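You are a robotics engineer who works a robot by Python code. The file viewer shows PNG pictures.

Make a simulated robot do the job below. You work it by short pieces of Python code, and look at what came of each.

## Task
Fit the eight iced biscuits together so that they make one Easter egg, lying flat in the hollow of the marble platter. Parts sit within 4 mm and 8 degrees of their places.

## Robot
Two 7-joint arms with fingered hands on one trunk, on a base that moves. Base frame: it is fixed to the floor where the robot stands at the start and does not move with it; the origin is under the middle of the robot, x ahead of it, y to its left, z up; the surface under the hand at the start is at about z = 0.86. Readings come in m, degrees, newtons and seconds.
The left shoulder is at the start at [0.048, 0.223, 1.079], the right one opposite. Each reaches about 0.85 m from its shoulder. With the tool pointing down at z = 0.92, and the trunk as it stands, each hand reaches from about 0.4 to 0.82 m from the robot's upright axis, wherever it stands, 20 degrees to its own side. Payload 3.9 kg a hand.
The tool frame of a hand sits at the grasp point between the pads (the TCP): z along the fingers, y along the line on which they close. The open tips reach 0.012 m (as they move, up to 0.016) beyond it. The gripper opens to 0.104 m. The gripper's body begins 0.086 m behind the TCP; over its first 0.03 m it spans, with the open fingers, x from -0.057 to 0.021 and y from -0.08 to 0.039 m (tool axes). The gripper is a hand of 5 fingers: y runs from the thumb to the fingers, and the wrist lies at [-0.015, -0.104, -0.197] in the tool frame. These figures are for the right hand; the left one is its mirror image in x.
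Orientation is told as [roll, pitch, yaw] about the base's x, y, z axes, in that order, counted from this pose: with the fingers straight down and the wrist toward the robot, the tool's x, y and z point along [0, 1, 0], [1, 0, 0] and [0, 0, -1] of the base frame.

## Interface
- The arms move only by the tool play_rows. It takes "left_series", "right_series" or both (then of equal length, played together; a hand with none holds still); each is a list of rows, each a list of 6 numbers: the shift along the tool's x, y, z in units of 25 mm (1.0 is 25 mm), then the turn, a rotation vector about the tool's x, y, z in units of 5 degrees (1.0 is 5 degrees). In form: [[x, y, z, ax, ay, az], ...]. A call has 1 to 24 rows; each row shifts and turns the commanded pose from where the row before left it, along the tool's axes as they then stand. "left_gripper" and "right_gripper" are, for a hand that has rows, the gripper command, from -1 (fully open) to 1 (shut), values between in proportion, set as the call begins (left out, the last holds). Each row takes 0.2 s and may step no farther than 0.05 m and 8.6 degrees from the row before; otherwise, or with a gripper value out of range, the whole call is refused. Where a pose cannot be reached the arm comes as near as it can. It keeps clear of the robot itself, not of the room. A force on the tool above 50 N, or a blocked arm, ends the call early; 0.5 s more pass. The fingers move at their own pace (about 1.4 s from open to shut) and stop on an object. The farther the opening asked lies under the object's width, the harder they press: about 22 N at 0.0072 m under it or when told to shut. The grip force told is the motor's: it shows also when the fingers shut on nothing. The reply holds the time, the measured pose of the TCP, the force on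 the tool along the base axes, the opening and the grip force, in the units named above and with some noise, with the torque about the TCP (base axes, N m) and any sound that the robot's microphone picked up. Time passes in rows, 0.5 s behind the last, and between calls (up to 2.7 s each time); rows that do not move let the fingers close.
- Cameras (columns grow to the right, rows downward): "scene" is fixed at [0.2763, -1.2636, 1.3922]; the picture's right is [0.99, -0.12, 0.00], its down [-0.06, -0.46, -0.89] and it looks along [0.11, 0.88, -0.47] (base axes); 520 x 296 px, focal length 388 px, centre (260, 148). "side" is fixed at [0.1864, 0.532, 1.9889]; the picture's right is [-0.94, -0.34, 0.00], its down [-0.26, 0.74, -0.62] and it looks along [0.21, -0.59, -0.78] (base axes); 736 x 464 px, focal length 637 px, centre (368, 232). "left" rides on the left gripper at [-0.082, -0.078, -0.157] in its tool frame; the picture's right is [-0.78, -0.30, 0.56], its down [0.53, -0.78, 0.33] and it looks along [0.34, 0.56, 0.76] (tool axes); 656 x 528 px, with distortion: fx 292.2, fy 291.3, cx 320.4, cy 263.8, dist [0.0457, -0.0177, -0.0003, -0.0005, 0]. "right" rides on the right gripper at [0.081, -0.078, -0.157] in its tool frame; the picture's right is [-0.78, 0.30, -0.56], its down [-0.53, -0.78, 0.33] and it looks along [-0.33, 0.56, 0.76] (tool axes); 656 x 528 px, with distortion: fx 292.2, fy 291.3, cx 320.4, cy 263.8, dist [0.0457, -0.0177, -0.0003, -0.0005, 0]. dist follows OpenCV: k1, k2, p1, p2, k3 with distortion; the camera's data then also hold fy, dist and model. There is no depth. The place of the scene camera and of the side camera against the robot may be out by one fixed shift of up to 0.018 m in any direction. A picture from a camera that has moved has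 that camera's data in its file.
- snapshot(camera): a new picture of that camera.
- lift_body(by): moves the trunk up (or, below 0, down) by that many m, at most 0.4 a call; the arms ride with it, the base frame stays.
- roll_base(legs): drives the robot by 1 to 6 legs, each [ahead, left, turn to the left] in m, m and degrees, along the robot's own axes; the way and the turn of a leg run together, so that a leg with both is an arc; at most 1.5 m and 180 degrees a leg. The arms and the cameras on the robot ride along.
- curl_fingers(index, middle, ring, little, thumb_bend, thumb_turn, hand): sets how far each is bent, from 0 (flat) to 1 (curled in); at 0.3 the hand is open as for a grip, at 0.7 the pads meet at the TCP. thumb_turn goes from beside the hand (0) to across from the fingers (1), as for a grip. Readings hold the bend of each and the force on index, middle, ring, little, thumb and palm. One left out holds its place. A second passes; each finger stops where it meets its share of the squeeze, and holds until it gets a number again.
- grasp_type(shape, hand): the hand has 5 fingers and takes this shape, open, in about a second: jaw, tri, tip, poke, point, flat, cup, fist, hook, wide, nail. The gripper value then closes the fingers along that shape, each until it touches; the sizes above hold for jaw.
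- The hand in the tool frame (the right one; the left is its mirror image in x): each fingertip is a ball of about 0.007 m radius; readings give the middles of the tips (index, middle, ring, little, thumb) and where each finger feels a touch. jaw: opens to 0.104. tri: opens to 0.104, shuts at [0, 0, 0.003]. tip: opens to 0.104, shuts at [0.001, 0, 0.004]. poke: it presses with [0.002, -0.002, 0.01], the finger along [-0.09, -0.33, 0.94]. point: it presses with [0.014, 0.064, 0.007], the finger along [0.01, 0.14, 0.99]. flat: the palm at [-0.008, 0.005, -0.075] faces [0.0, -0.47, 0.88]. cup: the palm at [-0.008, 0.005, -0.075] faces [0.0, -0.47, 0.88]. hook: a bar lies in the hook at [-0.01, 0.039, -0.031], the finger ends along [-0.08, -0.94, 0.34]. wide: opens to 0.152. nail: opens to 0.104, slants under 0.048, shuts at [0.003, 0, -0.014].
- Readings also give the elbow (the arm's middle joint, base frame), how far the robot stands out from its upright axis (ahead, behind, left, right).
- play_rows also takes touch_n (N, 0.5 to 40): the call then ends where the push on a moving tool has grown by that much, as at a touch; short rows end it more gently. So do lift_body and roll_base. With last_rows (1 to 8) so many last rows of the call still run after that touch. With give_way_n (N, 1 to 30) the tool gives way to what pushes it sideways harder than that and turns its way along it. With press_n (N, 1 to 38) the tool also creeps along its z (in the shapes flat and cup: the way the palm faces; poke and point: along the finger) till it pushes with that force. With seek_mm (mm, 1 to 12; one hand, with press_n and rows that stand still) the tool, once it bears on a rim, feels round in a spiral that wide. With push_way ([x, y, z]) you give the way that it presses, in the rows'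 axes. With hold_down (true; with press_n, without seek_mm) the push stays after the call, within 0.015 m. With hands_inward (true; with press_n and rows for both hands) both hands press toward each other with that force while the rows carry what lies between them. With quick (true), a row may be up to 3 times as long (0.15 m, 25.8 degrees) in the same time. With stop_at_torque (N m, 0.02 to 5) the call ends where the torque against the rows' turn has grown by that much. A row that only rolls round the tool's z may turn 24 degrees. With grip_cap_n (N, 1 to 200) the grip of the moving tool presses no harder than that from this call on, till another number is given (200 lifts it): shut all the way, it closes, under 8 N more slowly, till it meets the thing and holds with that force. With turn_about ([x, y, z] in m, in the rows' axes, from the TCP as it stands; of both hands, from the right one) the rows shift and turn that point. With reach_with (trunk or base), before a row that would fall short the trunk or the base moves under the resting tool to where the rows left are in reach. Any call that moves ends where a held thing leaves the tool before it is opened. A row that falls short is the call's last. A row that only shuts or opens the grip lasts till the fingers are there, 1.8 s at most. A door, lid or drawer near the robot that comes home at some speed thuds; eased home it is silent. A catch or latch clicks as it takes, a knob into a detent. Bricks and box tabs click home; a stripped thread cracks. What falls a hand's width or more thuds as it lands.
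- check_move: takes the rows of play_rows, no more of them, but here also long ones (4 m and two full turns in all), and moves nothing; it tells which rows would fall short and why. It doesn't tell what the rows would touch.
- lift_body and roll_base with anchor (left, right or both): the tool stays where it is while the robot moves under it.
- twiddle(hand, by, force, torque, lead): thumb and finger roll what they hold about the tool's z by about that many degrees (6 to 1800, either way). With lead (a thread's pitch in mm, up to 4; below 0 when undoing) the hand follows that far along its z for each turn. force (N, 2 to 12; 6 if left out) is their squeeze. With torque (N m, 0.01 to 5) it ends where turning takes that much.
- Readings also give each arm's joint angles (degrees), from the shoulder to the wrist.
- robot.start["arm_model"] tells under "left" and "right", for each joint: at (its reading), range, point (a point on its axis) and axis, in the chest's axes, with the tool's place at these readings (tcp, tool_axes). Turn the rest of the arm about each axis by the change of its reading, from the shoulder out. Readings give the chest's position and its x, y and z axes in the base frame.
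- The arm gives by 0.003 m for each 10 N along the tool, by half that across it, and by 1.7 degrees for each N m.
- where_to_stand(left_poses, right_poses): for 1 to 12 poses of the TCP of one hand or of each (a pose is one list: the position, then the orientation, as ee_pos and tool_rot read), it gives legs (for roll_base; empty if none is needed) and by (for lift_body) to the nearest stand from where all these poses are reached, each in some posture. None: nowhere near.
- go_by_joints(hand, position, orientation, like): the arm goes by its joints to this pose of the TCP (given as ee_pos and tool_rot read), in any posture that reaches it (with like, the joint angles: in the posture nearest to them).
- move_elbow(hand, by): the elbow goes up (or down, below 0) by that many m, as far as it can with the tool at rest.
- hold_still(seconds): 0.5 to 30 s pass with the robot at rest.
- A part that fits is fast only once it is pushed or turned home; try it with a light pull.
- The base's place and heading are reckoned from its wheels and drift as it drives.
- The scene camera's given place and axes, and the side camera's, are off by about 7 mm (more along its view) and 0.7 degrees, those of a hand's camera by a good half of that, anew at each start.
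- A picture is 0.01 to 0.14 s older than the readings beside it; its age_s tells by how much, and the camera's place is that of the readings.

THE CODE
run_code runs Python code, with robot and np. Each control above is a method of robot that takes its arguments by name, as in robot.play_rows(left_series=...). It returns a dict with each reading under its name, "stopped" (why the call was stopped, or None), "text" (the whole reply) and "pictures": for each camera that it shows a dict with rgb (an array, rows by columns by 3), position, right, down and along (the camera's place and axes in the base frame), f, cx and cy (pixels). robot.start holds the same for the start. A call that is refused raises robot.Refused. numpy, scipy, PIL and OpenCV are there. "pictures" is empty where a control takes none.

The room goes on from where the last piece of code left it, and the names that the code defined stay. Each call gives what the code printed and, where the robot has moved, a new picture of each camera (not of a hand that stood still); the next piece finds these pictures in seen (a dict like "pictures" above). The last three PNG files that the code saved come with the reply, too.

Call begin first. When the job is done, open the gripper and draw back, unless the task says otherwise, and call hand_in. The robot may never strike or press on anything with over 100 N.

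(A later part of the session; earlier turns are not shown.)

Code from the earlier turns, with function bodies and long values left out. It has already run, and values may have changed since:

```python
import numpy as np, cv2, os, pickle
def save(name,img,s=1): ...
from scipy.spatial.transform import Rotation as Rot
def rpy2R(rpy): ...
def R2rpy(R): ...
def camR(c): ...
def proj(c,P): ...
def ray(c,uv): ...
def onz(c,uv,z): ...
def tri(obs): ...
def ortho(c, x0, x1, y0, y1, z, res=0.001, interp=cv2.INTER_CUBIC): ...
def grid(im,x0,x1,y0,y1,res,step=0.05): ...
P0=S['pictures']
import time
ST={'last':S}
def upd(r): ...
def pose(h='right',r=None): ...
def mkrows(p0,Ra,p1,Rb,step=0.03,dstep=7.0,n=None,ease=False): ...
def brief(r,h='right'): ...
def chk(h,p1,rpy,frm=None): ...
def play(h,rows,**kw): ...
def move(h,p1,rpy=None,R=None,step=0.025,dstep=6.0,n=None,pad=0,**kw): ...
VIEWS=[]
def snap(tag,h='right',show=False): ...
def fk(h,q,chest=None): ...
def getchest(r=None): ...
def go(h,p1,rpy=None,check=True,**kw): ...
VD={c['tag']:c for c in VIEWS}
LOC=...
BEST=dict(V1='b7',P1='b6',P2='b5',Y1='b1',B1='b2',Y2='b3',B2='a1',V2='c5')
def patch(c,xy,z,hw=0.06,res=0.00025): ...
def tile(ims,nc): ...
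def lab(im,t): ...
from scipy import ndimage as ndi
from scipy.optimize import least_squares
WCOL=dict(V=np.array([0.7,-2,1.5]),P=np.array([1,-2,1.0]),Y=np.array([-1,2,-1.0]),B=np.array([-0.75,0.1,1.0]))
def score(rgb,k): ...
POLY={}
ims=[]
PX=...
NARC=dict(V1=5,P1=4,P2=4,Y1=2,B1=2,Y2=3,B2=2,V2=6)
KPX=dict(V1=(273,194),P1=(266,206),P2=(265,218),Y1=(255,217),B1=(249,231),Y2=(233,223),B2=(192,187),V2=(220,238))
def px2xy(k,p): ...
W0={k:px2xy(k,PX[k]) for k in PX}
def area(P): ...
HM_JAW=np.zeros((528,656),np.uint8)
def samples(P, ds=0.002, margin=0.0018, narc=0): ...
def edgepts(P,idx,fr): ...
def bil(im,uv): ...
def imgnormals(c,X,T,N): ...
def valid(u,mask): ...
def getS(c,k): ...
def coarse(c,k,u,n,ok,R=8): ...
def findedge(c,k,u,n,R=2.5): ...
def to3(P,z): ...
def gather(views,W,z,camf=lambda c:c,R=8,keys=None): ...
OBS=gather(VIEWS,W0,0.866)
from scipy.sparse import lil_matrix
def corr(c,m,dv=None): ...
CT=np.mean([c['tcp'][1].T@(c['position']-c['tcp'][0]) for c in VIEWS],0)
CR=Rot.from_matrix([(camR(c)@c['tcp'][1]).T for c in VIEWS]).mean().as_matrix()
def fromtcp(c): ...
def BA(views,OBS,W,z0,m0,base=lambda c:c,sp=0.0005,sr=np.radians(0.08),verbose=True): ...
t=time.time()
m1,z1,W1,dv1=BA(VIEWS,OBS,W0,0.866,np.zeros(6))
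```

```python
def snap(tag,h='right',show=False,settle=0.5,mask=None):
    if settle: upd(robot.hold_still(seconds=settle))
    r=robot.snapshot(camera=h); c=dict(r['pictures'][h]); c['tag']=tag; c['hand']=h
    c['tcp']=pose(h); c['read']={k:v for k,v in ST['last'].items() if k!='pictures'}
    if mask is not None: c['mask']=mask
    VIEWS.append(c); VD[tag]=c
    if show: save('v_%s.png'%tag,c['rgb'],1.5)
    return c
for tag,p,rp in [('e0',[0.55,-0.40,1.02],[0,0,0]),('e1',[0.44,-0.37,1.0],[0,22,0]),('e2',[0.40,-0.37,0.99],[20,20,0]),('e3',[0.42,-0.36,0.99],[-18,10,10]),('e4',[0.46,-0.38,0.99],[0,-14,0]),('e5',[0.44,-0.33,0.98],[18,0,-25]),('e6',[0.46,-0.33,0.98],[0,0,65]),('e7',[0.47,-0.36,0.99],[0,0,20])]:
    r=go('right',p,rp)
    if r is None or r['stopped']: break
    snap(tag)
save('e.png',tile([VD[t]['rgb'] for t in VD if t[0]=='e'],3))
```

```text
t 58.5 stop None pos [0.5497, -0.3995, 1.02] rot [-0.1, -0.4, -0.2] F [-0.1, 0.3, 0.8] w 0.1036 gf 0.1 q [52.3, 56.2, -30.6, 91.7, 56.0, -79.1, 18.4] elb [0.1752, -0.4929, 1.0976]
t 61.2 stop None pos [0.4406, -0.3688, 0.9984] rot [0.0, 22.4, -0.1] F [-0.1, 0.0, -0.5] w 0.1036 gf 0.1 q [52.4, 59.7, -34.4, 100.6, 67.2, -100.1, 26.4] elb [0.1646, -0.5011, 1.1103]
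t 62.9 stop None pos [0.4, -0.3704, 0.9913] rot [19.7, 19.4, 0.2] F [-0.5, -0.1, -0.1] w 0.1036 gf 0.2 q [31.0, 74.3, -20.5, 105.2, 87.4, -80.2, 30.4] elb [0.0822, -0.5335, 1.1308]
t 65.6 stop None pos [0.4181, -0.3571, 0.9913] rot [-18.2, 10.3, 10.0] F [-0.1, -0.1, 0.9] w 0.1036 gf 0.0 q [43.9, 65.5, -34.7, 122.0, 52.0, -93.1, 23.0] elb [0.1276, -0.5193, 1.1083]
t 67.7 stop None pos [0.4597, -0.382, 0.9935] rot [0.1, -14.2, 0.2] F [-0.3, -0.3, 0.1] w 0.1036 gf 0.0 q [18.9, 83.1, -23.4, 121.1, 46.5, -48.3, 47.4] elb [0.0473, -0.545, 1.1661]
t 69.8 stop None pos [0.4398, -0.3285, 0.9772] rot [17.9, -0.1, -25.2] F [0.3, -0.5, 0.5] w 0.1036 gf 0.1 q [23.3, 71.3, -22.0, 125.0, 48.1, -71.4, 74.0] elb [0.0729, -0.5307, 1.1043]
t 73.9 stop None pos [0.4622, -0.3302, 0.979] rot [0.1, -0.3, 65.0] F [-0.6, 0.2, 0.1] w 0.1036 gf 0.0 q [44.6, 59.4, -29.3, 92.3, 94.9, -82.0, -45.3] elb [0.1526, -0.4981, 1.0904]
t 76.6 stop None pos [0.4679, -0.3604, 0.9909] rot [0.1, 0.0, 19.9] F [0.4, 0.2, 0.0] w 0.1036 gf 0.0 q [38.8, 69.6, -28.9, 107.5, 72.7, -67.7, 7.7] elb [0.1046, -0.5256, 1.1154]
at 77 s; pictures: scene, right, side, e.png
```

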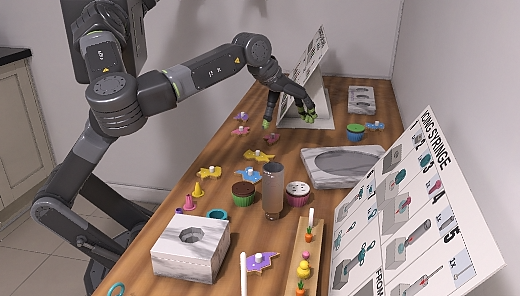

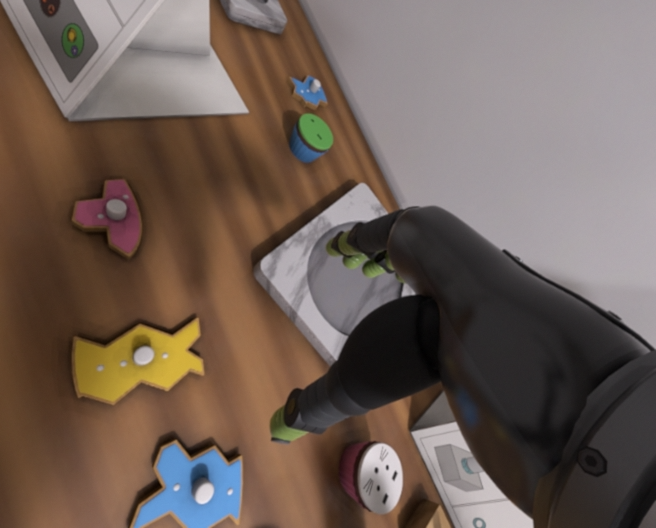

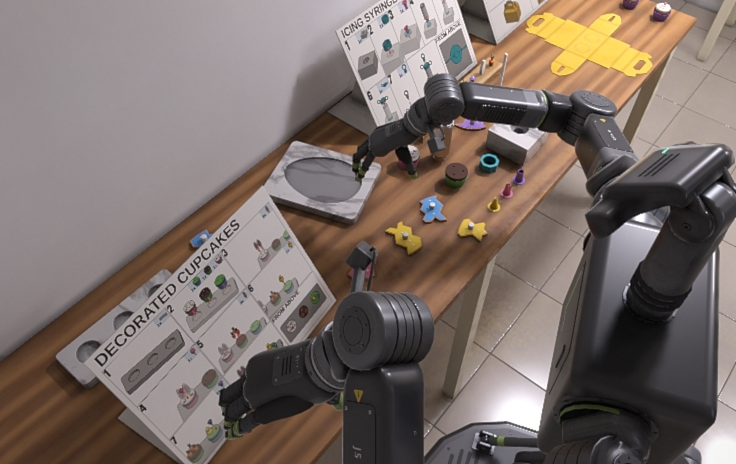

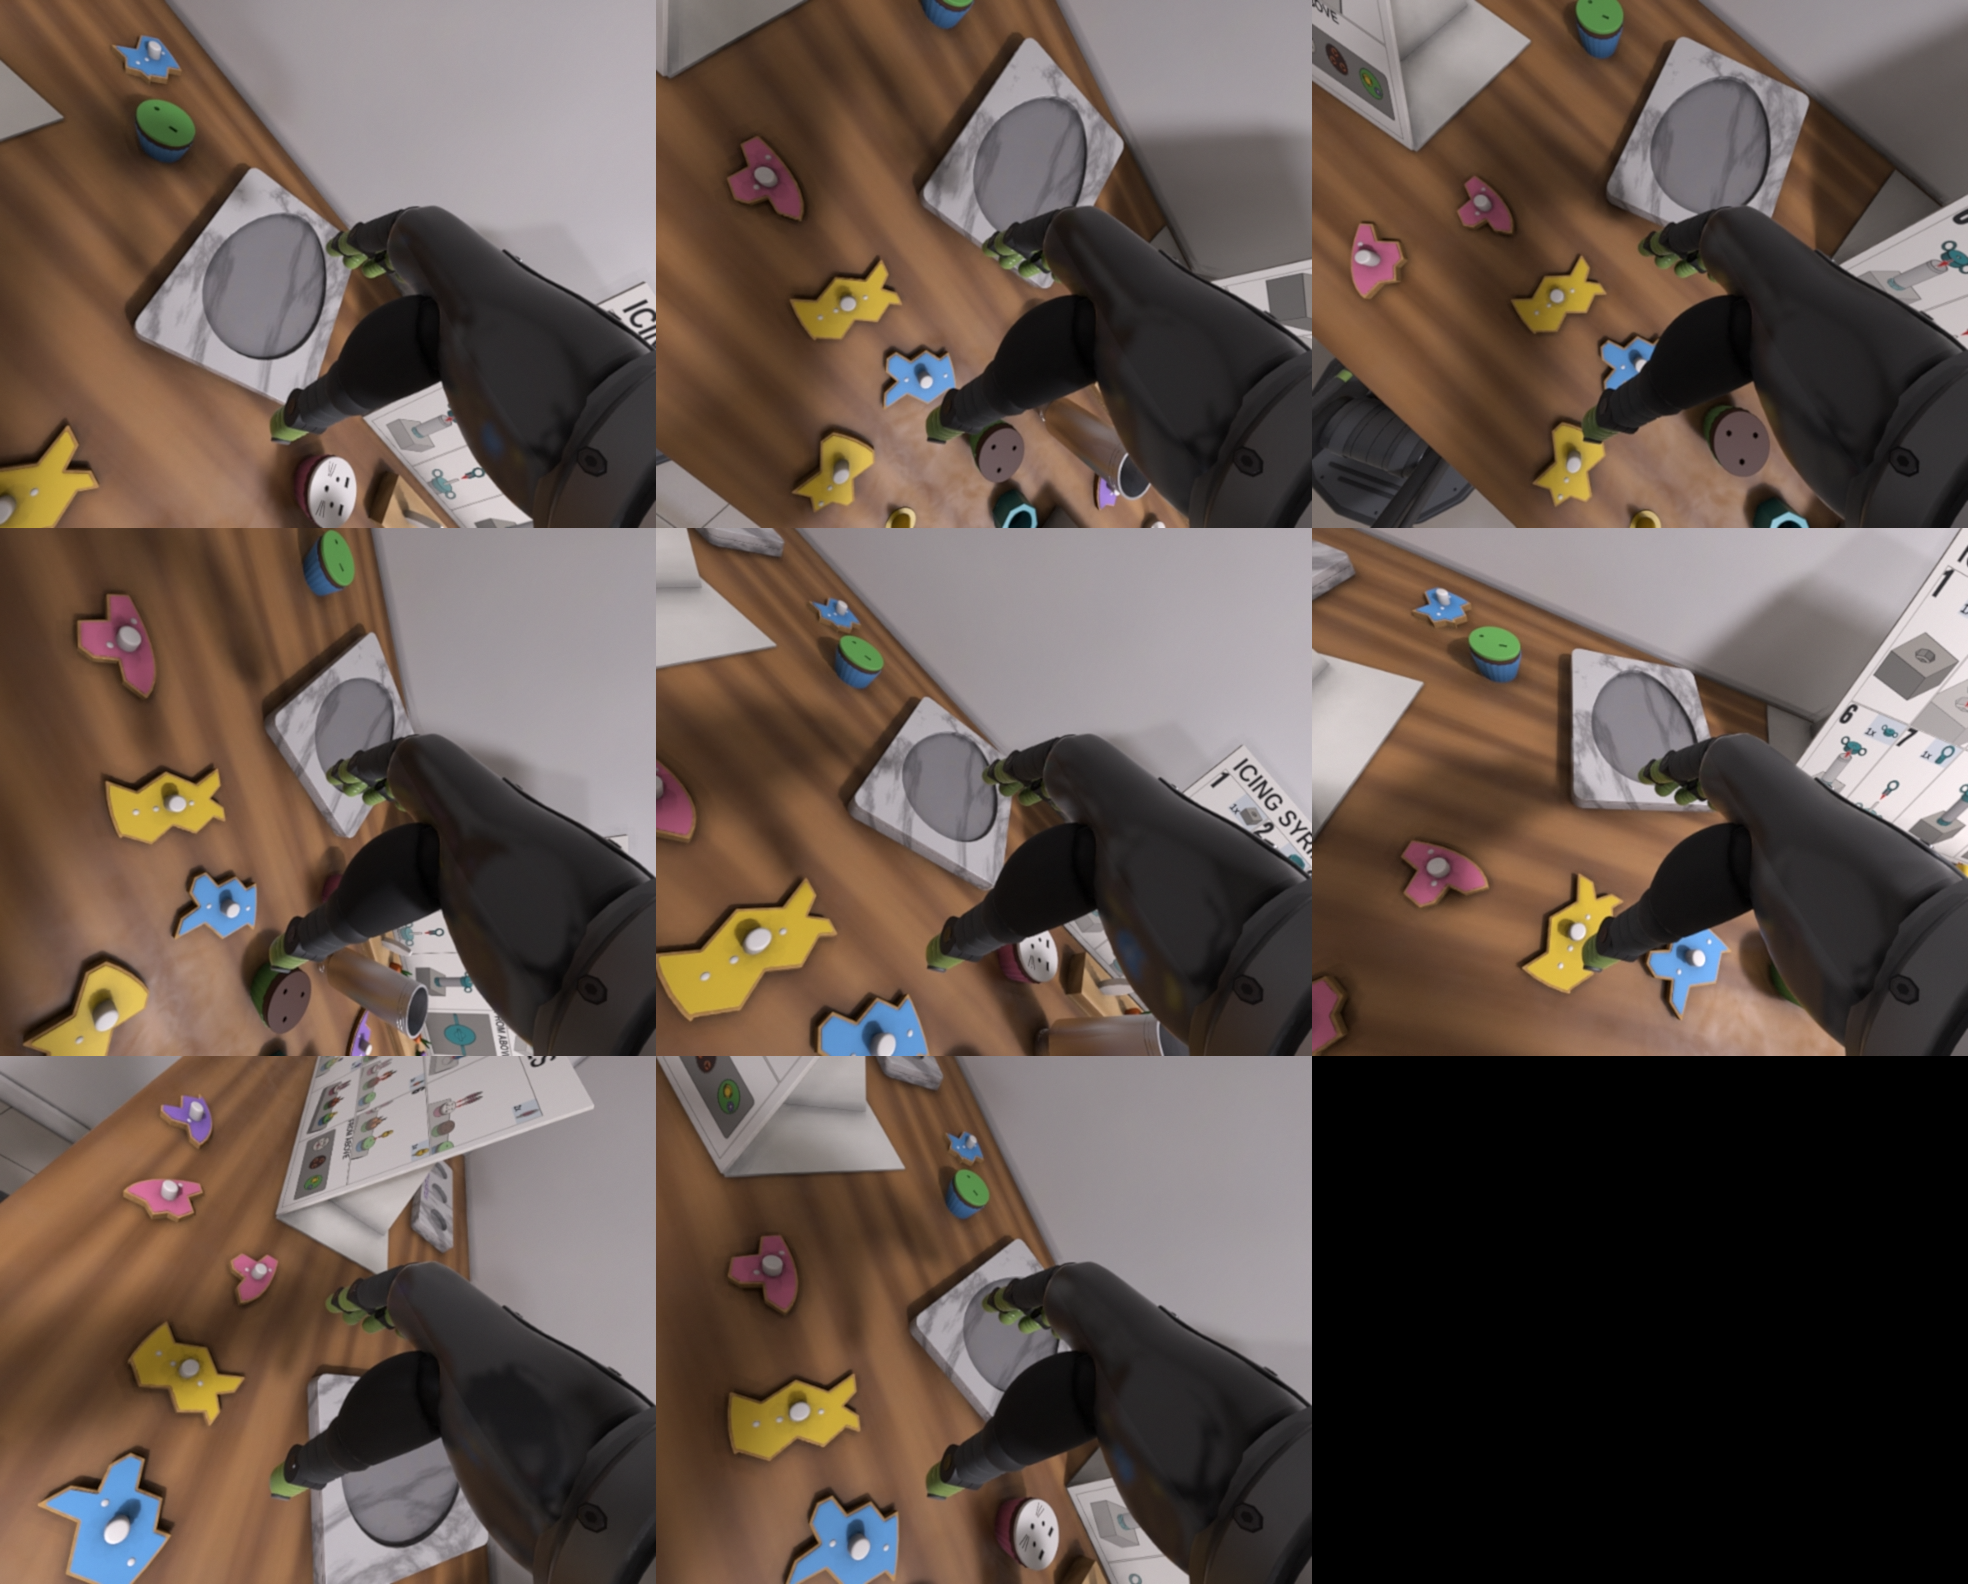

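```python
OBS=gather(VIEWS,W1,z1,camf=lambda c:corr(c,m1),R=5)
print([(VIEWS[o['vi']]['tag'],o['k'],int(o['shift'][0]),int(o['shift'][1])) for o in OBS if max(abs(o['shift'][0]),abs(o['shift'][1]))>1])
m1,z1,W1,dv1=BA(VIEWS,OBS,W1,z1,m1)
m2,z2,W2,dv2=BA(VIEWS,OBS,W1,z1,m1,base=fromtcp)
for i,c in enumerate(VIEWS): print(c['tag'],np.degrees(dv1[i,:3]).round(2),(dv1[i,3:]*1e3).round(2),'|',np.degrees(dv2[i,:3]).round(2),(dv2[i,3:]*1e3).round(2),(1e3*(c['position']-fromtcp(c)['position'])).round(1))
print('mount shift in tool',CR@m1[3:])
```

```text
[('a1', 'B2', -1, -2), ('b2', 'Y2', 0, 2), ('b4', 'P2', 3, 0), ('b4', 'Y1', 2, 0), ('b4', 'Y2', 2, -2), ('c3', 'Y1', -2, 1), ('e1', 'P2', 2, 0), ('e1', 'Y1', 2, 0), ('e1', 'Y2', 2, -1), ('e2', 'P1', 5, -2), ('e2', 'P2', 4, -1), ('e2', 'Y1', 4, -2), ('e2', 'Y2', 4, -3), ('e3', 'P2', -3, -4), ('e3', 'Y1', -3, -2), ('e3', 'B1', -2, -2), ('e3', 'Y2', -3, -2), ('e4', 'Y1', -2, 5), ('e5', 'P2', 3, 2), ('e5', 'Y1', 3, 2), ('e5', 'B1', 4, 2), ('e7', 'P2', -2, 1), ('e7', 'Y1', -2, 1), ('e7', 'B1', -2, 2)]
rms px 0.151848121908526 med 0.0843336382716068 prior chi2 79.44856742779236
mount deg [-0.54 -0.3   0.56] mm [ 0.73 -2.48  5.86] z [ 8.688e-01  1.800e-03 -1.000e-04] sd [0.06 0.06 0.06] [0.52 0.44 0.67 0.79]
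rms px 0.15485718990869268 med 0.08696119804873391 prior chi2 90.5996700583807
mount deg [-0.6  -0.34  0.45] mm [-0.51 -2.32  7.22] z [ 8.673e-01  4.000e-04 -3.000e-04] sd [0.06 0.06 0.06] [0.52 0.44 0.67 0.79]
a0 [ 0.01 -0.02  0.02] [0.07 0.18 0.07] | [-0.03 -0.   -0.04] [-0.15 -0.19  0.39] [ 0.3 -0.2  2.5]
a1 [-0.05  0.01 -0.03] [-0.21 -0.22 -0.17] | [ 0.08 -0.16 -0.03] [-0.48  0.87  0.33] [-0.8  2.3  1. ]
a2 [0.05 0.09 0.01] [ 0.47 -0.28  0.03] | [-0.03  0.01 -0.02] [-0.11 -0.18  0.04] [-1.6 -0.3 -0.1]
b0 [-0.04  0.06 -0.07] [-0.14 -0.76  0.52] | [-0.06  0.02 -0.07] [-0.38 -0.58  0.67] [-0.7  0.3  0.3]
b1 [-0.06 -0.05 -0.01] [-0.81  0.13 -0.02] | [ 0.   -0.04  0.05] [ 0.29  0.74 -0.87] [ 1.3  0.6 -1.2]
b2 [ 0.04 -0.03 -0.  ] [ 0.32  0.18 -0.12] | [ 0.06 -0.07 -0.02] [-0.02  0.35  0.03] [-0.8  0.1 -0.3]
b3 [-0.03 -0.01 -0.07] [-0.13 -0.37 -0.13] | [-0.11  0.07  0.06] [ 0.34 -0.17 -0.25] [ 0.7  0.4 -0.2]
b4 [-0.06 -0.11 -0.06] [-1.17  0.87  0.55] | [-0.1   0.04  0.03] [-0.18 -0.43  0.45] [ 1.6 -1.6 -0.2]
b5 [-0.04 -0.01 -0.01] [-0.29 -0.17 -0.26] | [ 0.04 -0.02  0.03] [0.21 0.34 0.14] [0.9 0.3 1.1]
b6 [-0.05 -0.05  0.03] [-0.59  0.24  0.33] | [-0.05  0.03  0.05] [ 0.11 -0.19 -0.21] [ 1.   0.1 -0.7]
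b7 [-0.04  0.05 -0.02] [ 0.17 -0.69  0.02] | [ 0.01 -0.02  0.02] [-0.05  0.24  0.08] [-0.5  1.8  0.2]
c0 [ 0.02 -0.02  0.02] [-0.21 -0.41  0.22] | [ 0.05 -0.05 -0.1 ] [ 0.03 -0.26 -0.29] [ 0.7  0.5 -0.5]
c1 [-0.   -0.01  0.01] [-0.08 -0.11  0.08] | [ 0.1  -0.09 -0.02] [-0.5  -0.    0.34] [-1.  -0.1 -0. ]
c2 [-0.06  0.    0.05] [-0.21  0.19  0.52] | [ 0.01 -0.02 -0.07] [-0.22 -0.    0.51] [-0.5 -0.8 -0.2]
c3 [0.04 0.11 0.  ] [ 0.21 -0.56  0.61] | [0.04 0.04 0.03] [ 0.34 -0.1   0.21] [-0.7  0.6 -0.6]
c4 [-0.02 -0.03  0.01] [-0.1   0.11 -0.2 ] | [-0.03 -0.05  0.01] [-0.1   0.21 -0.23] [ 0.3  0.2 -0.4]
c5 [0.02 0.01 0.  ] [ 0.12 -0.1   0.08] | [ 0.08 -0.04  0.05] [0.64 0.27 0.12] [ 0.9  0.8 -0.4]
d0 [-0.    0.01  0.  ] [-0.02 -0.01  0.09] | [-0.07  0.09 -0.06] [-0.55 -0.49  0.09] [-0.9 -1.1 -1.1]
d1 [ 0.   -0.03  0.04] [ 0.01  0.29 -0.12] | [ 0.01  0.05 -0.01] [ 0.13 -0.26 -0.05] [-0.3 -1.1 -0. ]
d2 [ 0.02 -0.04 -0.01] [-0.15  0.2   0.04] | [0.02 0.01 0.03] [ 0.08 -0.08  0.16] [ 0.1 -0.9  0.3]
d3 [0.02 0.03 0.02] [0.36 0.02 0.07] | [-0.08  0.11  0.  ] [ 0.4  -0.78 -0.21] [ 0.1 -1.  -0.6]
d4 [0. 0. 0.] [0. 0. 0.] | [0. 0. 0.] [0. 0. 0.] [-1.2 -0.2  1.1]
e0 [0. 0. 0.] [0. 0. 0.] | [0. 0. 0.] [0. 0. 0.] [-0.3  1.1 -0.7]
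e1 [0.19 0.01 0.01] [0.96 0.62 0.01] | [ 0.11  0.05 -0.06] [ 0.24  0.04 -0.4 ] [-1.6 -0.4 -0.4]
e2 [-0.01 -0.01 -0.04] [-0.48  0.27 -0.55] | [-0.05  0.03 -0.01] [-0.29 -0.05  0.62] [-0.3  0.2  1.5]
e3 [0.01 0.01 0.  ] [ 0.47 -0.27 -0.24] | [0.   0.04 0.02] [-0.05 -0.26  0.85] [-1.1 -0.6  0.8]
e4 [0.02 0.   0.06] [ 0.42  0.31 -0.19] | [-0.06 -0.06  0.04] [-0.09  0.37 -1.57] [-0.4  0.1 -2.3]
e5 [ 0.05 -0.02  0.04] [ 0.62  0.2  -1.06] | [-0.02  0.03  0.04] [-0.1  -0.15 -0.41] [-0.1 -0.6  0.9]
e6 [-0.09 -0.    0.02] [-0.17  0.29 -0.75] | [ 0.01 -0.05 -0.01] [-0.24  0.5  -0.23] [-0.1  0.   0.4]
e7 [ 0.06  0.07 -0.01] [ 0.58 -0.13  0.58] | [0.08 0.05 0.02] [ 0.71  0.21 -0.3 ] [-0.4  0.4 -1.2]
mount shift in tool [-0.00119637  0.0054005   0.00323131]
at 77 s; pictures: none, as the robot has not moved
```

```python
def avgbase(c,a=0.5):
    d=fromtcp(c); R=Rot.from_matrix([camR(c).T,camR(d).T]).mean(weights=[1-a,a]).as_matrix().T
    e=dict(c); e.update(position=(1-a)*c['position']+a*d['position'],right=R[0],down=R[1],along=R[2]); return e
OBS=gather(VIEWS,W1,z1,camf=lambda c:corr(c,m1,dv1[[v['tag'] for v in VIEWS].index(c['tag'])]),R=1)
m3,z3,W3,dv3=BA(VIEWS,OBS,W1,z1,m1,base=avgbase)
print((dv3[:,3:].std(0)*1e3).round(2),np.degrees(dv3[:,:3].std(0)).round(3))
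def toolcam(m):
    return corr(dict(position=CT,right=CR[:,0],down=CR[:,1],along=CR[:,2],f=292.2,fy=291.3,cx=320.4,cy=263.8,dist=P0['right']['dist']),m)
c=VD['e0']; im=cv2.resize(c['rgb'],None,fx=5,fy=5,interpolation=cv2.INTER_CUBIC)
im=np.clip(im*1.4,0,255).astype(np.uint8)
for m,col in [(np.zeros(6),(255,0,0)),(m3,(0,255,255))]:
    tc=toolcam(m)
    for f in c['read']['right_fingertips']:
        u=proj(tc,np.array(f)); d=(np.array(f)-tc['position'])@tc['along']
        cv2.circle(im,tuple(int(x) for x in (u+0.5)*5),int(0.007/d*292*5),col,1)
save('ft.png',im[5*210:5*470,5*240:5*430])
```

```text
rms px 0.153250953021455 med 0.08528775870570121 prior chi2 51.194564758318315
mount deg [-0.57 -0.32  0.5 ] mm [ 0.1  -2.4   6.53] z [ 8.681e-01  1.100e-03 -2.000e-04] sd [0.06 0.06 0.06] [0.52 0.44 0.67 0.79]
[0.3  0.26 0.33] [0.046 0.038 0.025]
at 77 s; pictures: ft.png
```

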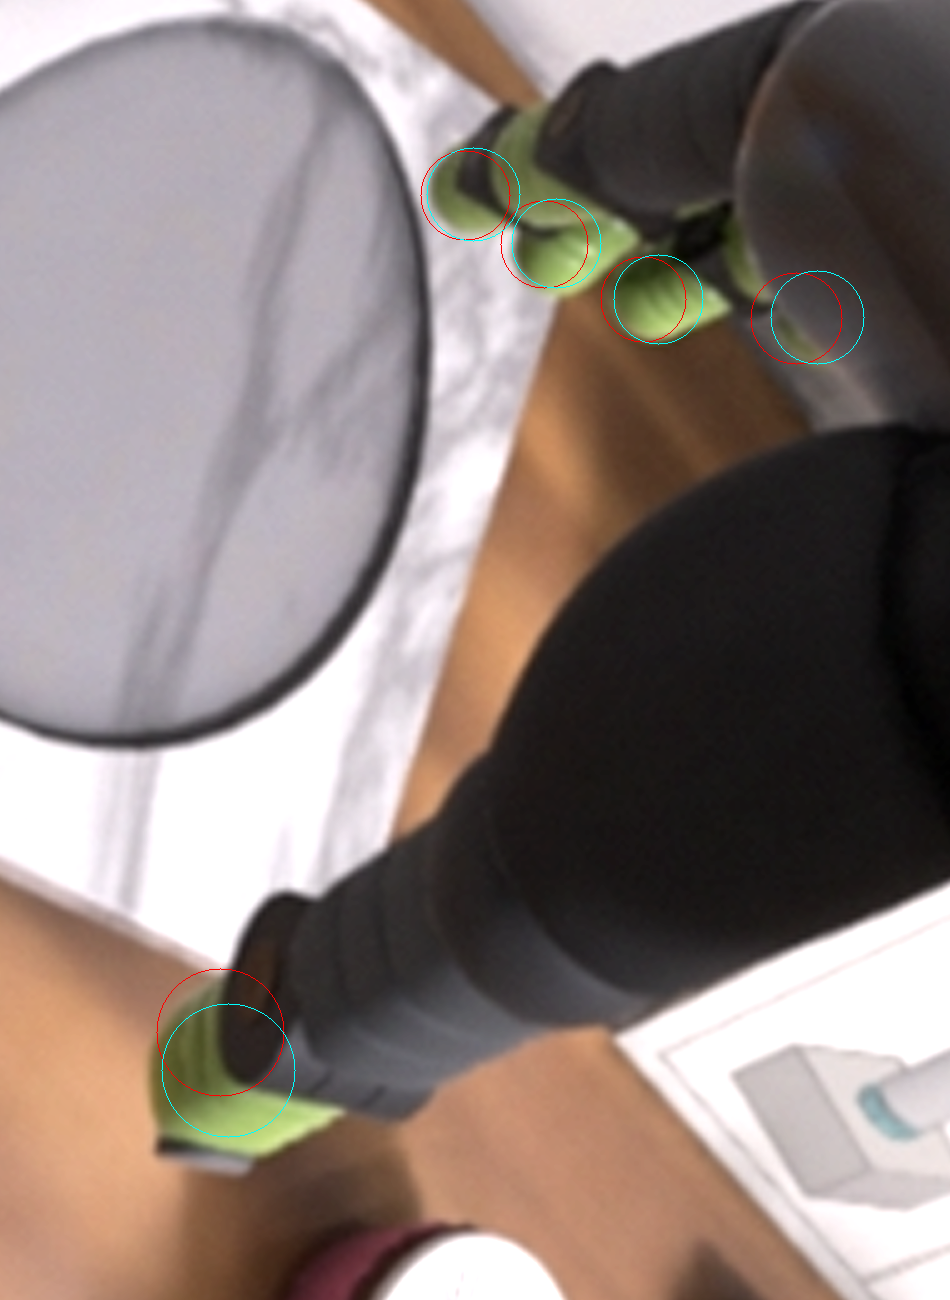

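```python
MNT=m3.copy(); ZI=0.868
DV={c['tag']:dv3[i] for i,c in enumerate(VIEWS)}
def cal(c,dv=True): 
    return corr(avgbase(c),MNT,DV.get(c['tag']) if dv else None)
CEN={k:W3[k].mean(0) for k in W3}
ims=[]
for z in [0.880,0.884]:
  for t in ['b1','b2','b3','b4','e3','e6']:
    im=ortho(cal(VD[t]),0.402-0.02,0.402+0.02,-0.308-0.02,-0.308+0.02,z,0.000125)
    cv2.circle(im,(160,160),56,(0,255,0),1)
    ims.append(lab(im,'%s %.3f'%(t,z)))
save('k.png',tile(ims,6))
ims=[]
for t in ['a0','a1','d2','e0','c3','e2']:
    ims.append(lab(ortho(cal(VD[t]),0.51,0.79,-0.51,-0.29,0.878,0.0004),t))
save('pl.png',tile(ims,3))
```

```text
at 77 s; pictures: k.png, pl.png
```

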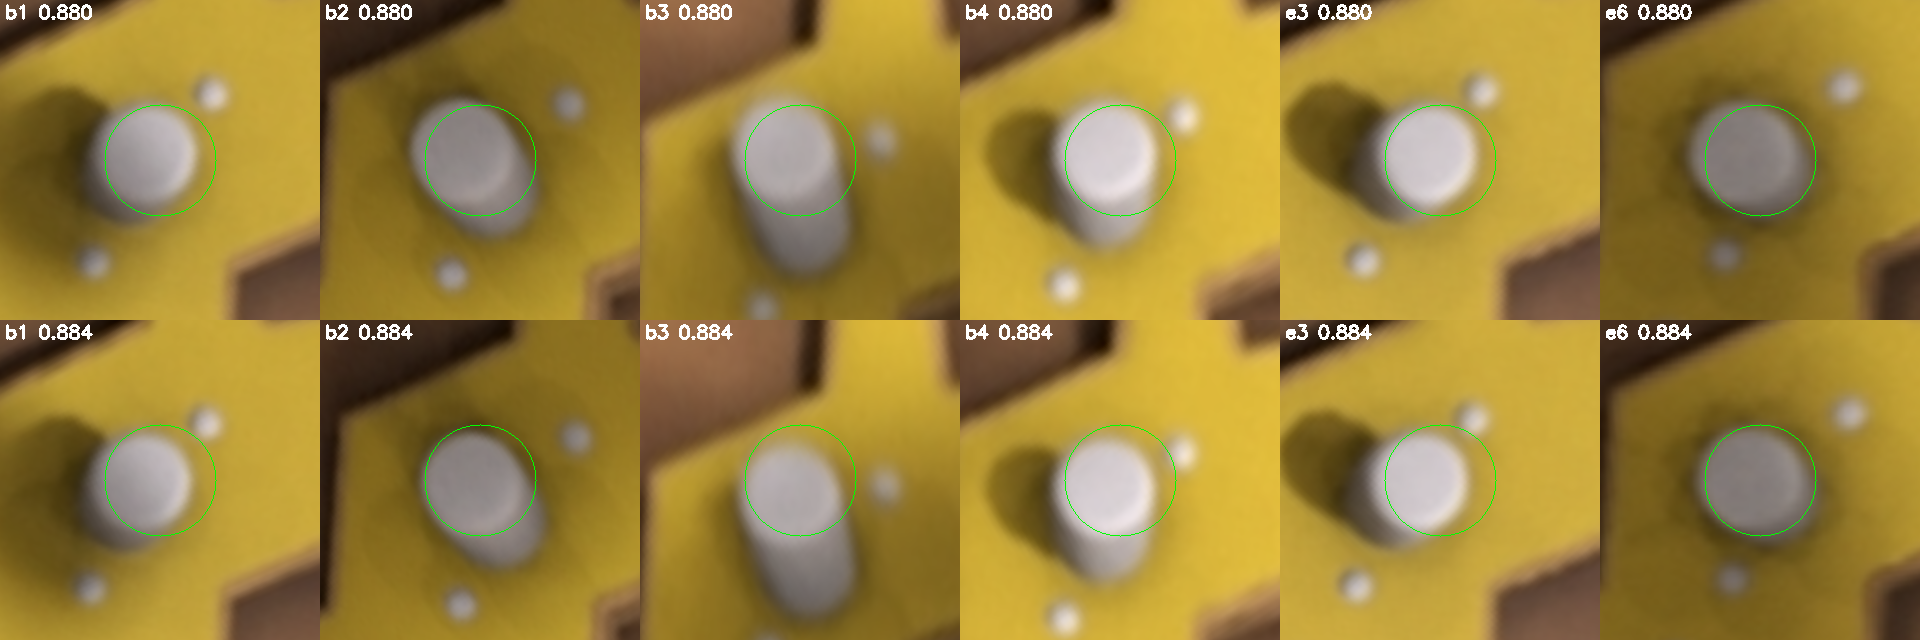

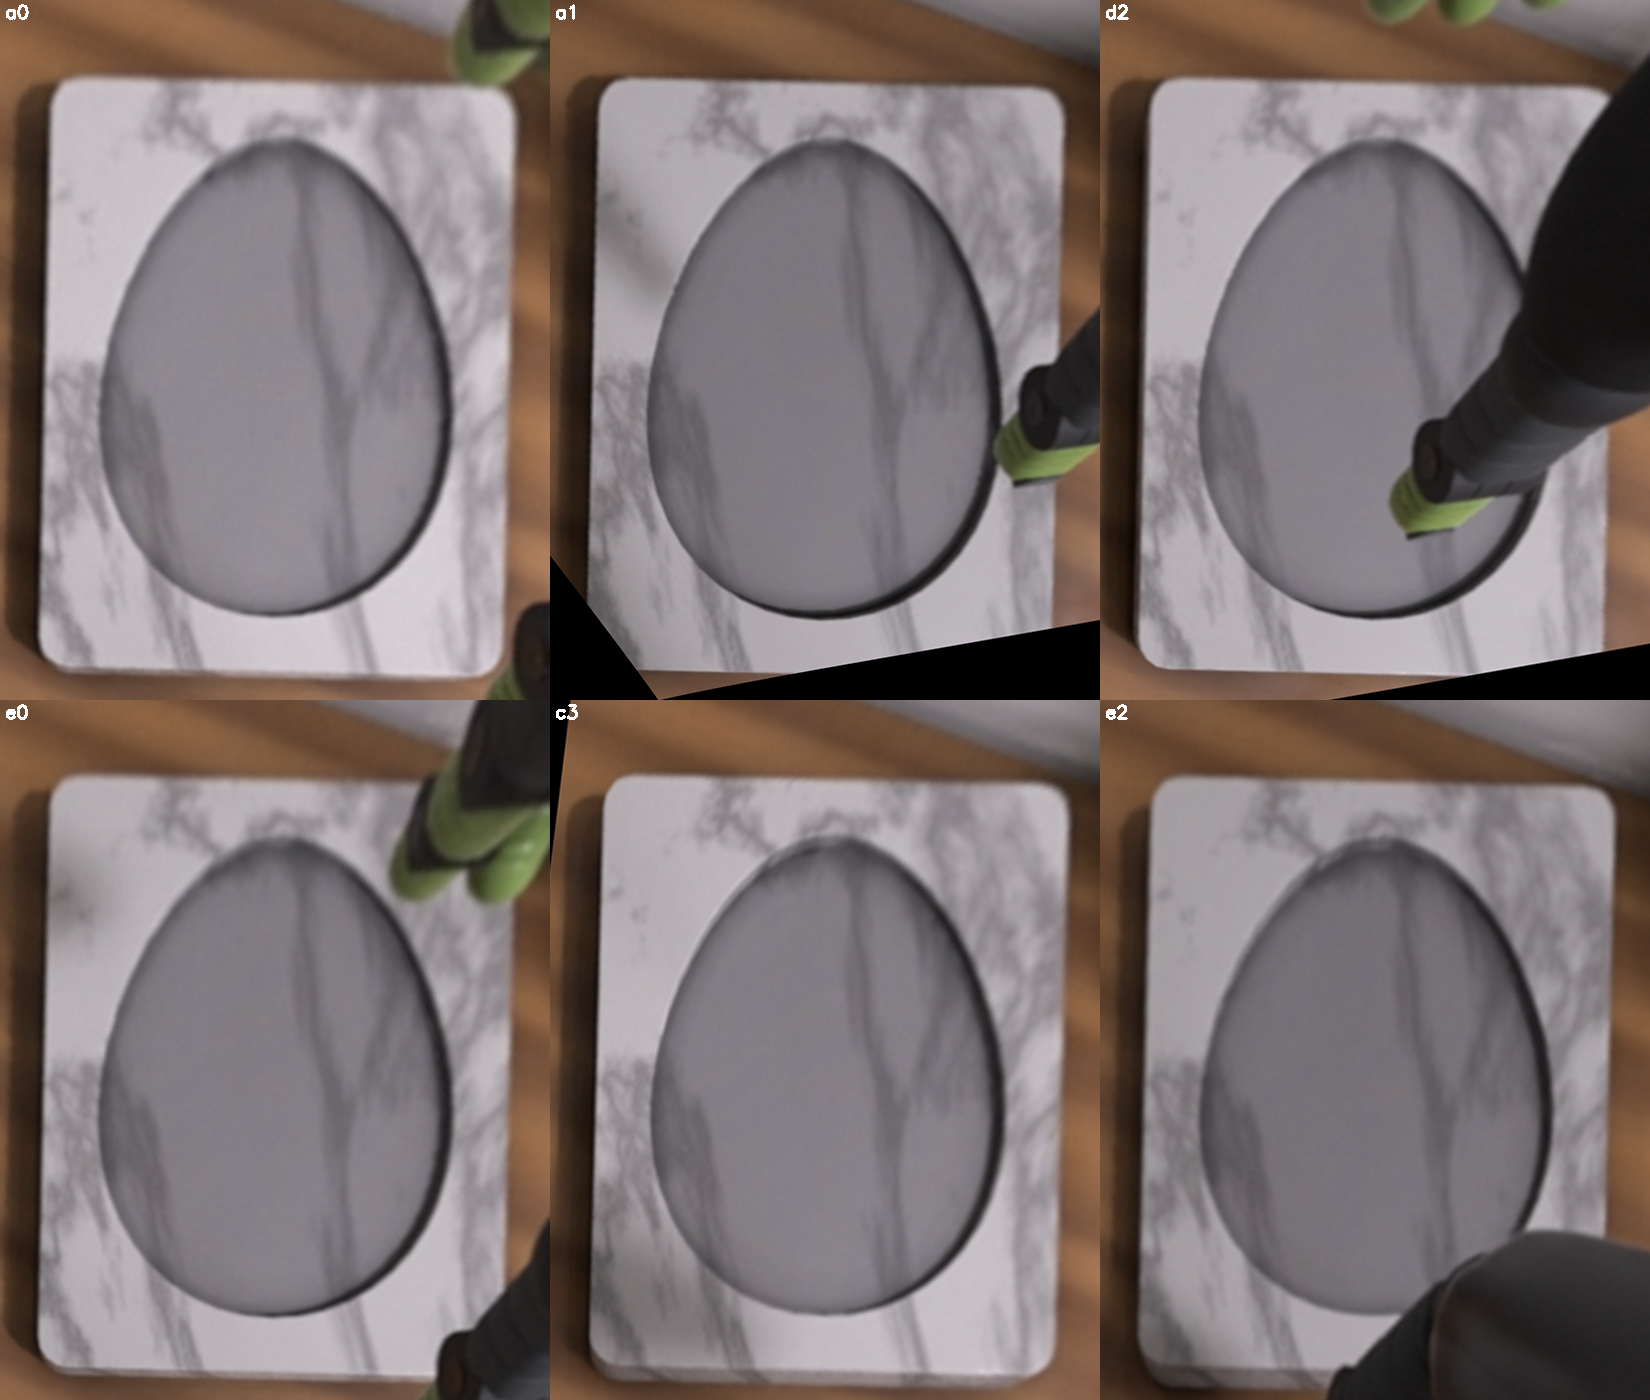

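```python
# knobs: silhouette fit of a cylinder
def whiteness(rgb):
    f=rgb.astype(np.float32)+3; return f.min(2)/f.max(2)
def knobfit(k,tags,xy0,zt=0.882,zb=0.868,r=0.0065):
    out=[]
    for t in tags:
        c=cal(VD[t]); res=0.0002; hw=0.016
        im=ortho(c,xy0[0]-hw,xy0[0]+hw,xy0[1]-hw,xy0[1]+hw,zt,res); s=score(im,k)/(im.astype(np.float32).sum(2)+20)
        hi=np.percentile(s,75); w=np.clip(1-s/hi,0,1)
        n=im.shape[0]; xs=xy0[0]+hw-(np.arange(n)+.5)*res; ys=xy0[1]+hw-(np.arange(n)+.5)*res; X,Y=np.meshgrid(xs,ys,indexing='ij')
        cp=c['position']; f=(cp[2]-zt)/(cp[2]-zb)
        def model(p):
            a=p[:2]; b=cp[:2]+(a-cp[:2])*f; d=b-a; tt=np.clip(((X-a[0])*d[0]+(Y-a[1])*d[1])/(d@d),0,1)
            dist=np.hypot(X-a[0]-tt*d[0],Y-a[1]-tt*d[1])-p[2]*(1+(f-1)*tt)
            return 1/(1+np.exp(dist/0.0005)),dist
        p=np.r_[xy0,r]
        for it in range(3):
            msk=model(p)[1]<(0.004 if it==0 else 0.0016)
            p=least_squares(lambda p:(model(p)[0]-w)[msk],p,x_scale=1e-3,loss='soft_l1',f_scale=0.2).x
        out.append(p)
    return np.array(out)
KT=dict(V1=['b6','b7','c0'],P1=['b6','c0','e2'],P2=['b5','b1','c0','c1','e1'],Y1=['b1','b2','b4','e1','e3'],B1=['b2','b3','b4','c3','e1'],Y2=['b3','b4','e1'],B2=['a1','d2','d3'],V2=['c4','c5','d0'])
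KN={}
for k in W3:
    c0=VD[BEST[k]]; uv=proj(c0,np.r_[px2xy(k,KPX[k]),0.866]); xy0=onz(cal(c0),uv,0.882)[0,:2]
    o=knobfit(k,KT[k],xy0); KN[k]=np.median(o[:,:2],0); print(k,KN[k].round(4),((o[:,:2]-KN[k])*1e3).round(1).tolist(),(o[:,2]*1e3).round(1))
# platter
def gray(c):
    if 'G' not in c: c['G']=ndi.gaussian_filter(c['rgb'].astype(np.float32).mean(2),0.5)
    return c['G']
def egg(t,p):  # in platter frame, x long axis
    a,b,e,g=p; return np.stack([a*np.cos(t), b*np.sin(t)*(1-e*np.cos(t)+g*np.cos(2*t))],-1)
def rot2(a): return np.array([[np.cos(a),-np.sin(a)],[np.sin(a),np.cos(a)]])
def findedge2(s,u,n,R=2.5):
    ts=np.arange(-R-1,R+1.01,0.25); prof=bil(s,u[:,None,:]+ts[None,:,None]*n[:,None,:])
    g=prof[:,:-8]-prof[:,8:]; tg=ts[4:-4]; j=g.argmax(1); gm=g.max(1); good=(j>0)&(j<len(tg)-1)
    w=np.clip(g-0.6*gm[:,None],0,None)*(np.abs(tg[None,:]-tg[j][:,None])<1.6)
    t=(w*tg).sum(1)/np.maximum(w.sum(1),1e-6); return u+t[:,None]*n,gm,good
def satim(c):
    if 'SAT' not in c:
        f=c['rgb'].astype(np.float32); c['SAT']=ndi.gaussian_filter(f[...,2]-0.42*f[...,0],0.5)
    return c['SAT']
TS=np.linspace(0,2*np.pi,120,endpoint=False)
def platpts(sh):
    E=egg(TS,sh[:4]); T=egg(TS+1e-4,sh[:4])-E; T/=np.linalg.norm(T,axis=1,keepdims=True); N=np.stack([T[:,1],-T[:,0]],1)
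    hx,hy,ox=sh[4:7]; fx=np.linspace(-1,1,40)*0.102; fy=np.linspace(-1,1,30)*0.077
    O=np.r_[np.c_[fx+ox,np.full(40,hy)],np.c_[fx+ox,np.full(40,-hy)],np.c_[np.full(30,hx+ox),fy],np.c_[np.full(30,-hx+ox),fy]]
    ON=np.r_[np.tile([0,1.],(40,1)),np.tile([0,-1.],(40,1)),np.tile([1.,0],(30,1)),np.tile([-1.,0],(30,1))]
    return E,N,O,ON
def platobs(c0,c,ps,sh,z,R=2.5,mask=None,hollow=True):
    E,N,O,ON=platpts(sh); Rr=rot2(ps[2]); out=[]
    mask=c0.get('mask',HM_JAW) if mask is None else mask
    for P,Nn,s,sg,kind in [(E,N,gray(c0),-1,0),(O,ON,satim(c0),1,1)]:
        if kind==0 and not hollow: continue
        X=to3(P@Rr.T+ps[:2],z); Nw=to3(Nn@Rr.T,0); Tw=np.c_[-Nw[:,1],Nw[:,0],np.zeros(len(Nw))]
        u,n=imgnormals(c,X,Tw,Nw); ok=valid(u,mask)
        v=c['position']-X; facing=(v*Nw).sum(1)/v[:,2]
        ok&=(facing*sg<0.02) if kind==1 else (facing>-0.25)
        e,gm,good=findedge2(s*sg,u,n,R); ok&=good&(gm>8)
        out.append((kind,np.where(ok)[0],e[ok],n[ok]))
    return out
ps=np.array([0.6385,-0.4005,np.radians(-1.2)]); sh=np.array([0.096,0.07,0.14,0,0.119,0.093,0]); zp=0.877
ptags=['a0','a1','a2','d2','d3','d4','e0','c3','e1','e2','b0','e4','e6']
for it in range(3):
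    PO=[(cal(VD[t]),platobs(VD[t],cal(VD[t]),ps,sh,zp,R=3.5 if it==0 else 2.5)) for t in ptags]
    def res(x):
        ps,sh,z=x[:3],x[3:10],x[10]; E,N,O,ON=platpts(sh); Rr=rot2(ps[2]); out=[]; dv=x[11:].reshape(-1,6)
        for (c,obs),d in zip(PO,dv):
            c=corr(c,np.zeros(6),d)
            for kind,idx,e,n in obs:
                u=proj(c,to3((O if kind else E)[idx]@Rr.T+ps[:2],z)); out.append(((u-e)*n).sum(1)/0.6)
        out.append((dv/np.array([np.radians(0.05)]*3+[0.0004]*3)).ravel())
        return np.concatenate(out)
    o=least_squares(res,np.r_[ps,sh,zp,np.zeros(6*len(PO))],loss='soft_l1',x_scale='jac',max_nfev=15); x=o.x; ps,sh,zp=x[:3],x[3:10],x[10]
    print(ps[:2].round(4),np.degrees(ps[2]).round(2),sh.round(4),zp.round(4),np.median(abs(o.fun))*0.6,len(o.fun))
PS0=ps.copy(); SH=sh.copy(); ZP=zp
```

```text
V1 [ 0.3877 -0.0124] [[0.0, 0.0], [-0.1, -0.0], [0.1, 0.1]] [6.2 6.3 6.1]
P1 [ 0.3718 -0.1341] [[0.0, 0.0], [0.1, 0.0], [-0.1, -0.1]] [6.5 6.5 6.2]
P2 [ 0.4622 -0.1986] [[-0.1, -0.1], [0.0, 0.0], [0.2, -0.3], [0.0, 0.0], [-0.1, 0.0]] [6.3 6.3 6.1 6.3 6.5]
Y1 [ 0.4026 -0.306 ] [[-0.0, 0.1], [0.1, -0.0], [-0.0, -0.0], [0.0, 0.0], [0.2, 0.0]] [6.7 6.6 6.7 7.  6.7]
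B1 [ 0.371  -0.4086] [[0.0, 0.2], [-0.1, -0.1], [0.1, -0.1], [0.1, 0.1], [-0.1, 0.0]] [5.7 5.3 5.2 5.3 5. ]
Y2 [ 0.2736 -0.381 ] [[-0.1, 0.2], [0.0, -0.0], [0.0, 0.0]] [6.7 6.5 6.4]
B2 [ 0.8159 -0.15  ] [[0.0, 0.0], [-0.4, -0.2], [0.3, 0.1]] [5.3 5.5 5.6]
V2 [ 0.3526 -0.7186] [[0.0, -0.9], [-0.0, 0.0], [0.1, 0.0]] [5.  6.  5.9]
[ 0.6373 -0.4   ] -1.36 [0.0951 0.0693 0.1706 0.     0.1171 0.0921 0.0005] 0.881 0.08323728734596761 1692
[ 0.6373 -0.4   ] -1.36 [0.0951 0.0693 0.1704 0.0005 0.1171 0.0921 0.0005] 0.8811 0.08051709803922624 1695
[ 0.6373 -0.4   ] -1.36 [0.0951 0.0693 0.1704 0.0005 0.1171 0.0921 0.0005] 0.8811 0.08015020959210836 1695
at 77 s; pictures: none, as the robot has not moved
```

```python
import itertools
SHP={k:W3[k]-KN[k] for k in W3}   # piece frame: origin at knob, axes = base axes as the piece lay at the start
def offs(P,d):
    n=len(P); T=np.roll(P,-1,0)-P; T/=np.linalg.norm(T,axis=1,keepdims=True); N=np.stack([T[:,1],-T[:,0]],1)*np.sign(area(P))
    Np=np.roll(N,1,0); m=(N+Np)/(1+(N*Np).sum(1))[:,None]
    return P+m*d
td=np.linspace(0,2*np.pi,1441); ED=egg(td,SH[:4]); ED=offs(ED[:-1],-0.001); ED=np.r_[ED,ED[:1]]
sD=np.r_[0,np.cumsum(np.linalg.norm(np.diff(ED,axis=0),axis=1))]; PER=sD[-1]
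def eat(s): s=s%PER; return np.array([np.interp(s,sD,ED[:,0]),np.interp(s,sD,ED[:,1])])
OUT={k:offs(SHP[k],0.002) for k in SHP}
ARC={k:np.r_[OUT[k][-NARC[k]-1:],OUT[k][:1]] for k in SHP}
AL={k:np.linalg.norm(np.diff(ARC[k],axis=0),axis=1).sum() for k in SHP}; print(AL,sum(AL.values()),PER)
sc=PER/sum(AL.values())
def tf(P,p): return P@rot2(p[2]).T+p[:2]
def lay(order,s0):
    out={}; s=s0
    for k in order:
        a,b=eat(s),eat(s+AL[k]*sc); s+=AL[k]*sc; A,Bq=ARC[k][0],ARC[k][-1]
        th=np.arctan2(*(b-a)[::-1])-np.arctan2(*(Bq-A)[::-1]); t=(a+b)/2-rot2(th)@((A+Bq)/2); out[k]=np.r_[t,th]
    return out
def cover(L):
    im=np.zeros((220,160),np.uint8)
    for k in L: cv2.fillPoly(im,[np.round((tf(OUT[k],L[k])[:,::-1]*1000+[80,110])*16).astype(np.int32)],1,shift=4)
    return im.sum()
res=[]
for P_ in itertools.permutations(['P1','P2']):
  for V_ in itertools.permutations(['V1','V2']):
    for X in itertools.permutations(['B1','B2','Y1','Y2']):
        order=[*P_,X[0],X[1],*V_,X[2],X[3]]
        for s0 in np.arange(0,PER,0.004): res.append((cover(lay(order,s0)),order,s0))
res.sort(key=lambda r:-r[0]); print(res[:5])
COL=dict(V=(150,100,220),P=(230,110,160),Y=(230,200,50),B=(80,150,230))
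def draw(L,d=0.0013,s=4000):
    im=np.full((int(0.22*s),int(0.16*s),3),60,np.uint8)
    f=lambda P:np.round((np.array([0.08,0.11])-P[:,::-1])*s*16).astype(np.int32)
    cv2.fillPoly(im,[f(egg(td,SH[:4]))],(20,20,20),cv2.LINE_AA,4)
    for k in L:
        cv2.fillPoly(im,[f(tf(offs(SHP[k],d),L[k]))],(200,150,90),cv2.LINE_AA,4)
    for k in L:
        cv2.fillPoly(im,[f(tf(SHP[k],L[k]))],COL[k[0]],cv2.LINE_AA,4)
        c=tuple(int(v) for v in f(L[k][None,:2])[0]//16); cv2.circle(im,c,int(0.0065*s),(255,255,255),-1); cv2.putText(im,k,(c[0]-14,c[1]+6),cv2.FONT_HERSHEY_SIMPLEX,0.7,(0,0,0),2)
    return im
L0=lay(res[0][1],res[0][2]); save('sol.png',draw(L0))
```

```text
{'V1': np.float64(0.08850186113825459), 'P1': np.float64(0.0782276598631891), 'P2': np.float64(0.08002984332648347), 'Y1': np.float64(0.040476355414773395), 'B1': np.float64(0.0474330511889708), 'Y2': np.float64(0.043952468577378216), 'B2': np.float64(0.047557766858208866), 'V2': np.float64(0.09219135342688642)} 0.5183703597941448 0.5145816814136763
code21:32: RuntimeWarning: overflow encountered in scalar negative
  res.sort(key=lambda r:-r[0]); print(res[:5])
[(np.uint64(20091), ['P1', 'P2', 'B2', 'Y1', 'V2', 'V1', 'Y2', 'B1'], np.float64(0.436)), (np.uint64(20088), ['P1', 'P2', 'B2', 'Y1', 'V2', 'V1', 'Y2', 'B1'], np.float64(0.432)), (np.uint64(20005), ['P1', 'P2', 'B2', 'Y1', 'V2', 'V1', 'Y2', 'B1'], np.float64(0.428)), (np.uint64(19981), ['P1', 'P2', 'B2', 'Y1', 'V2', 'V1', 'Y2', 'B1'], np.float64(0.44)), (np.uint64(19932), ['P2', 'P1', 'B2', 'Y1', 'V2', 'V1', 'Y2', 'B1'], np.float64(0.432))]
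at 77 s; pictures: sol.png
```

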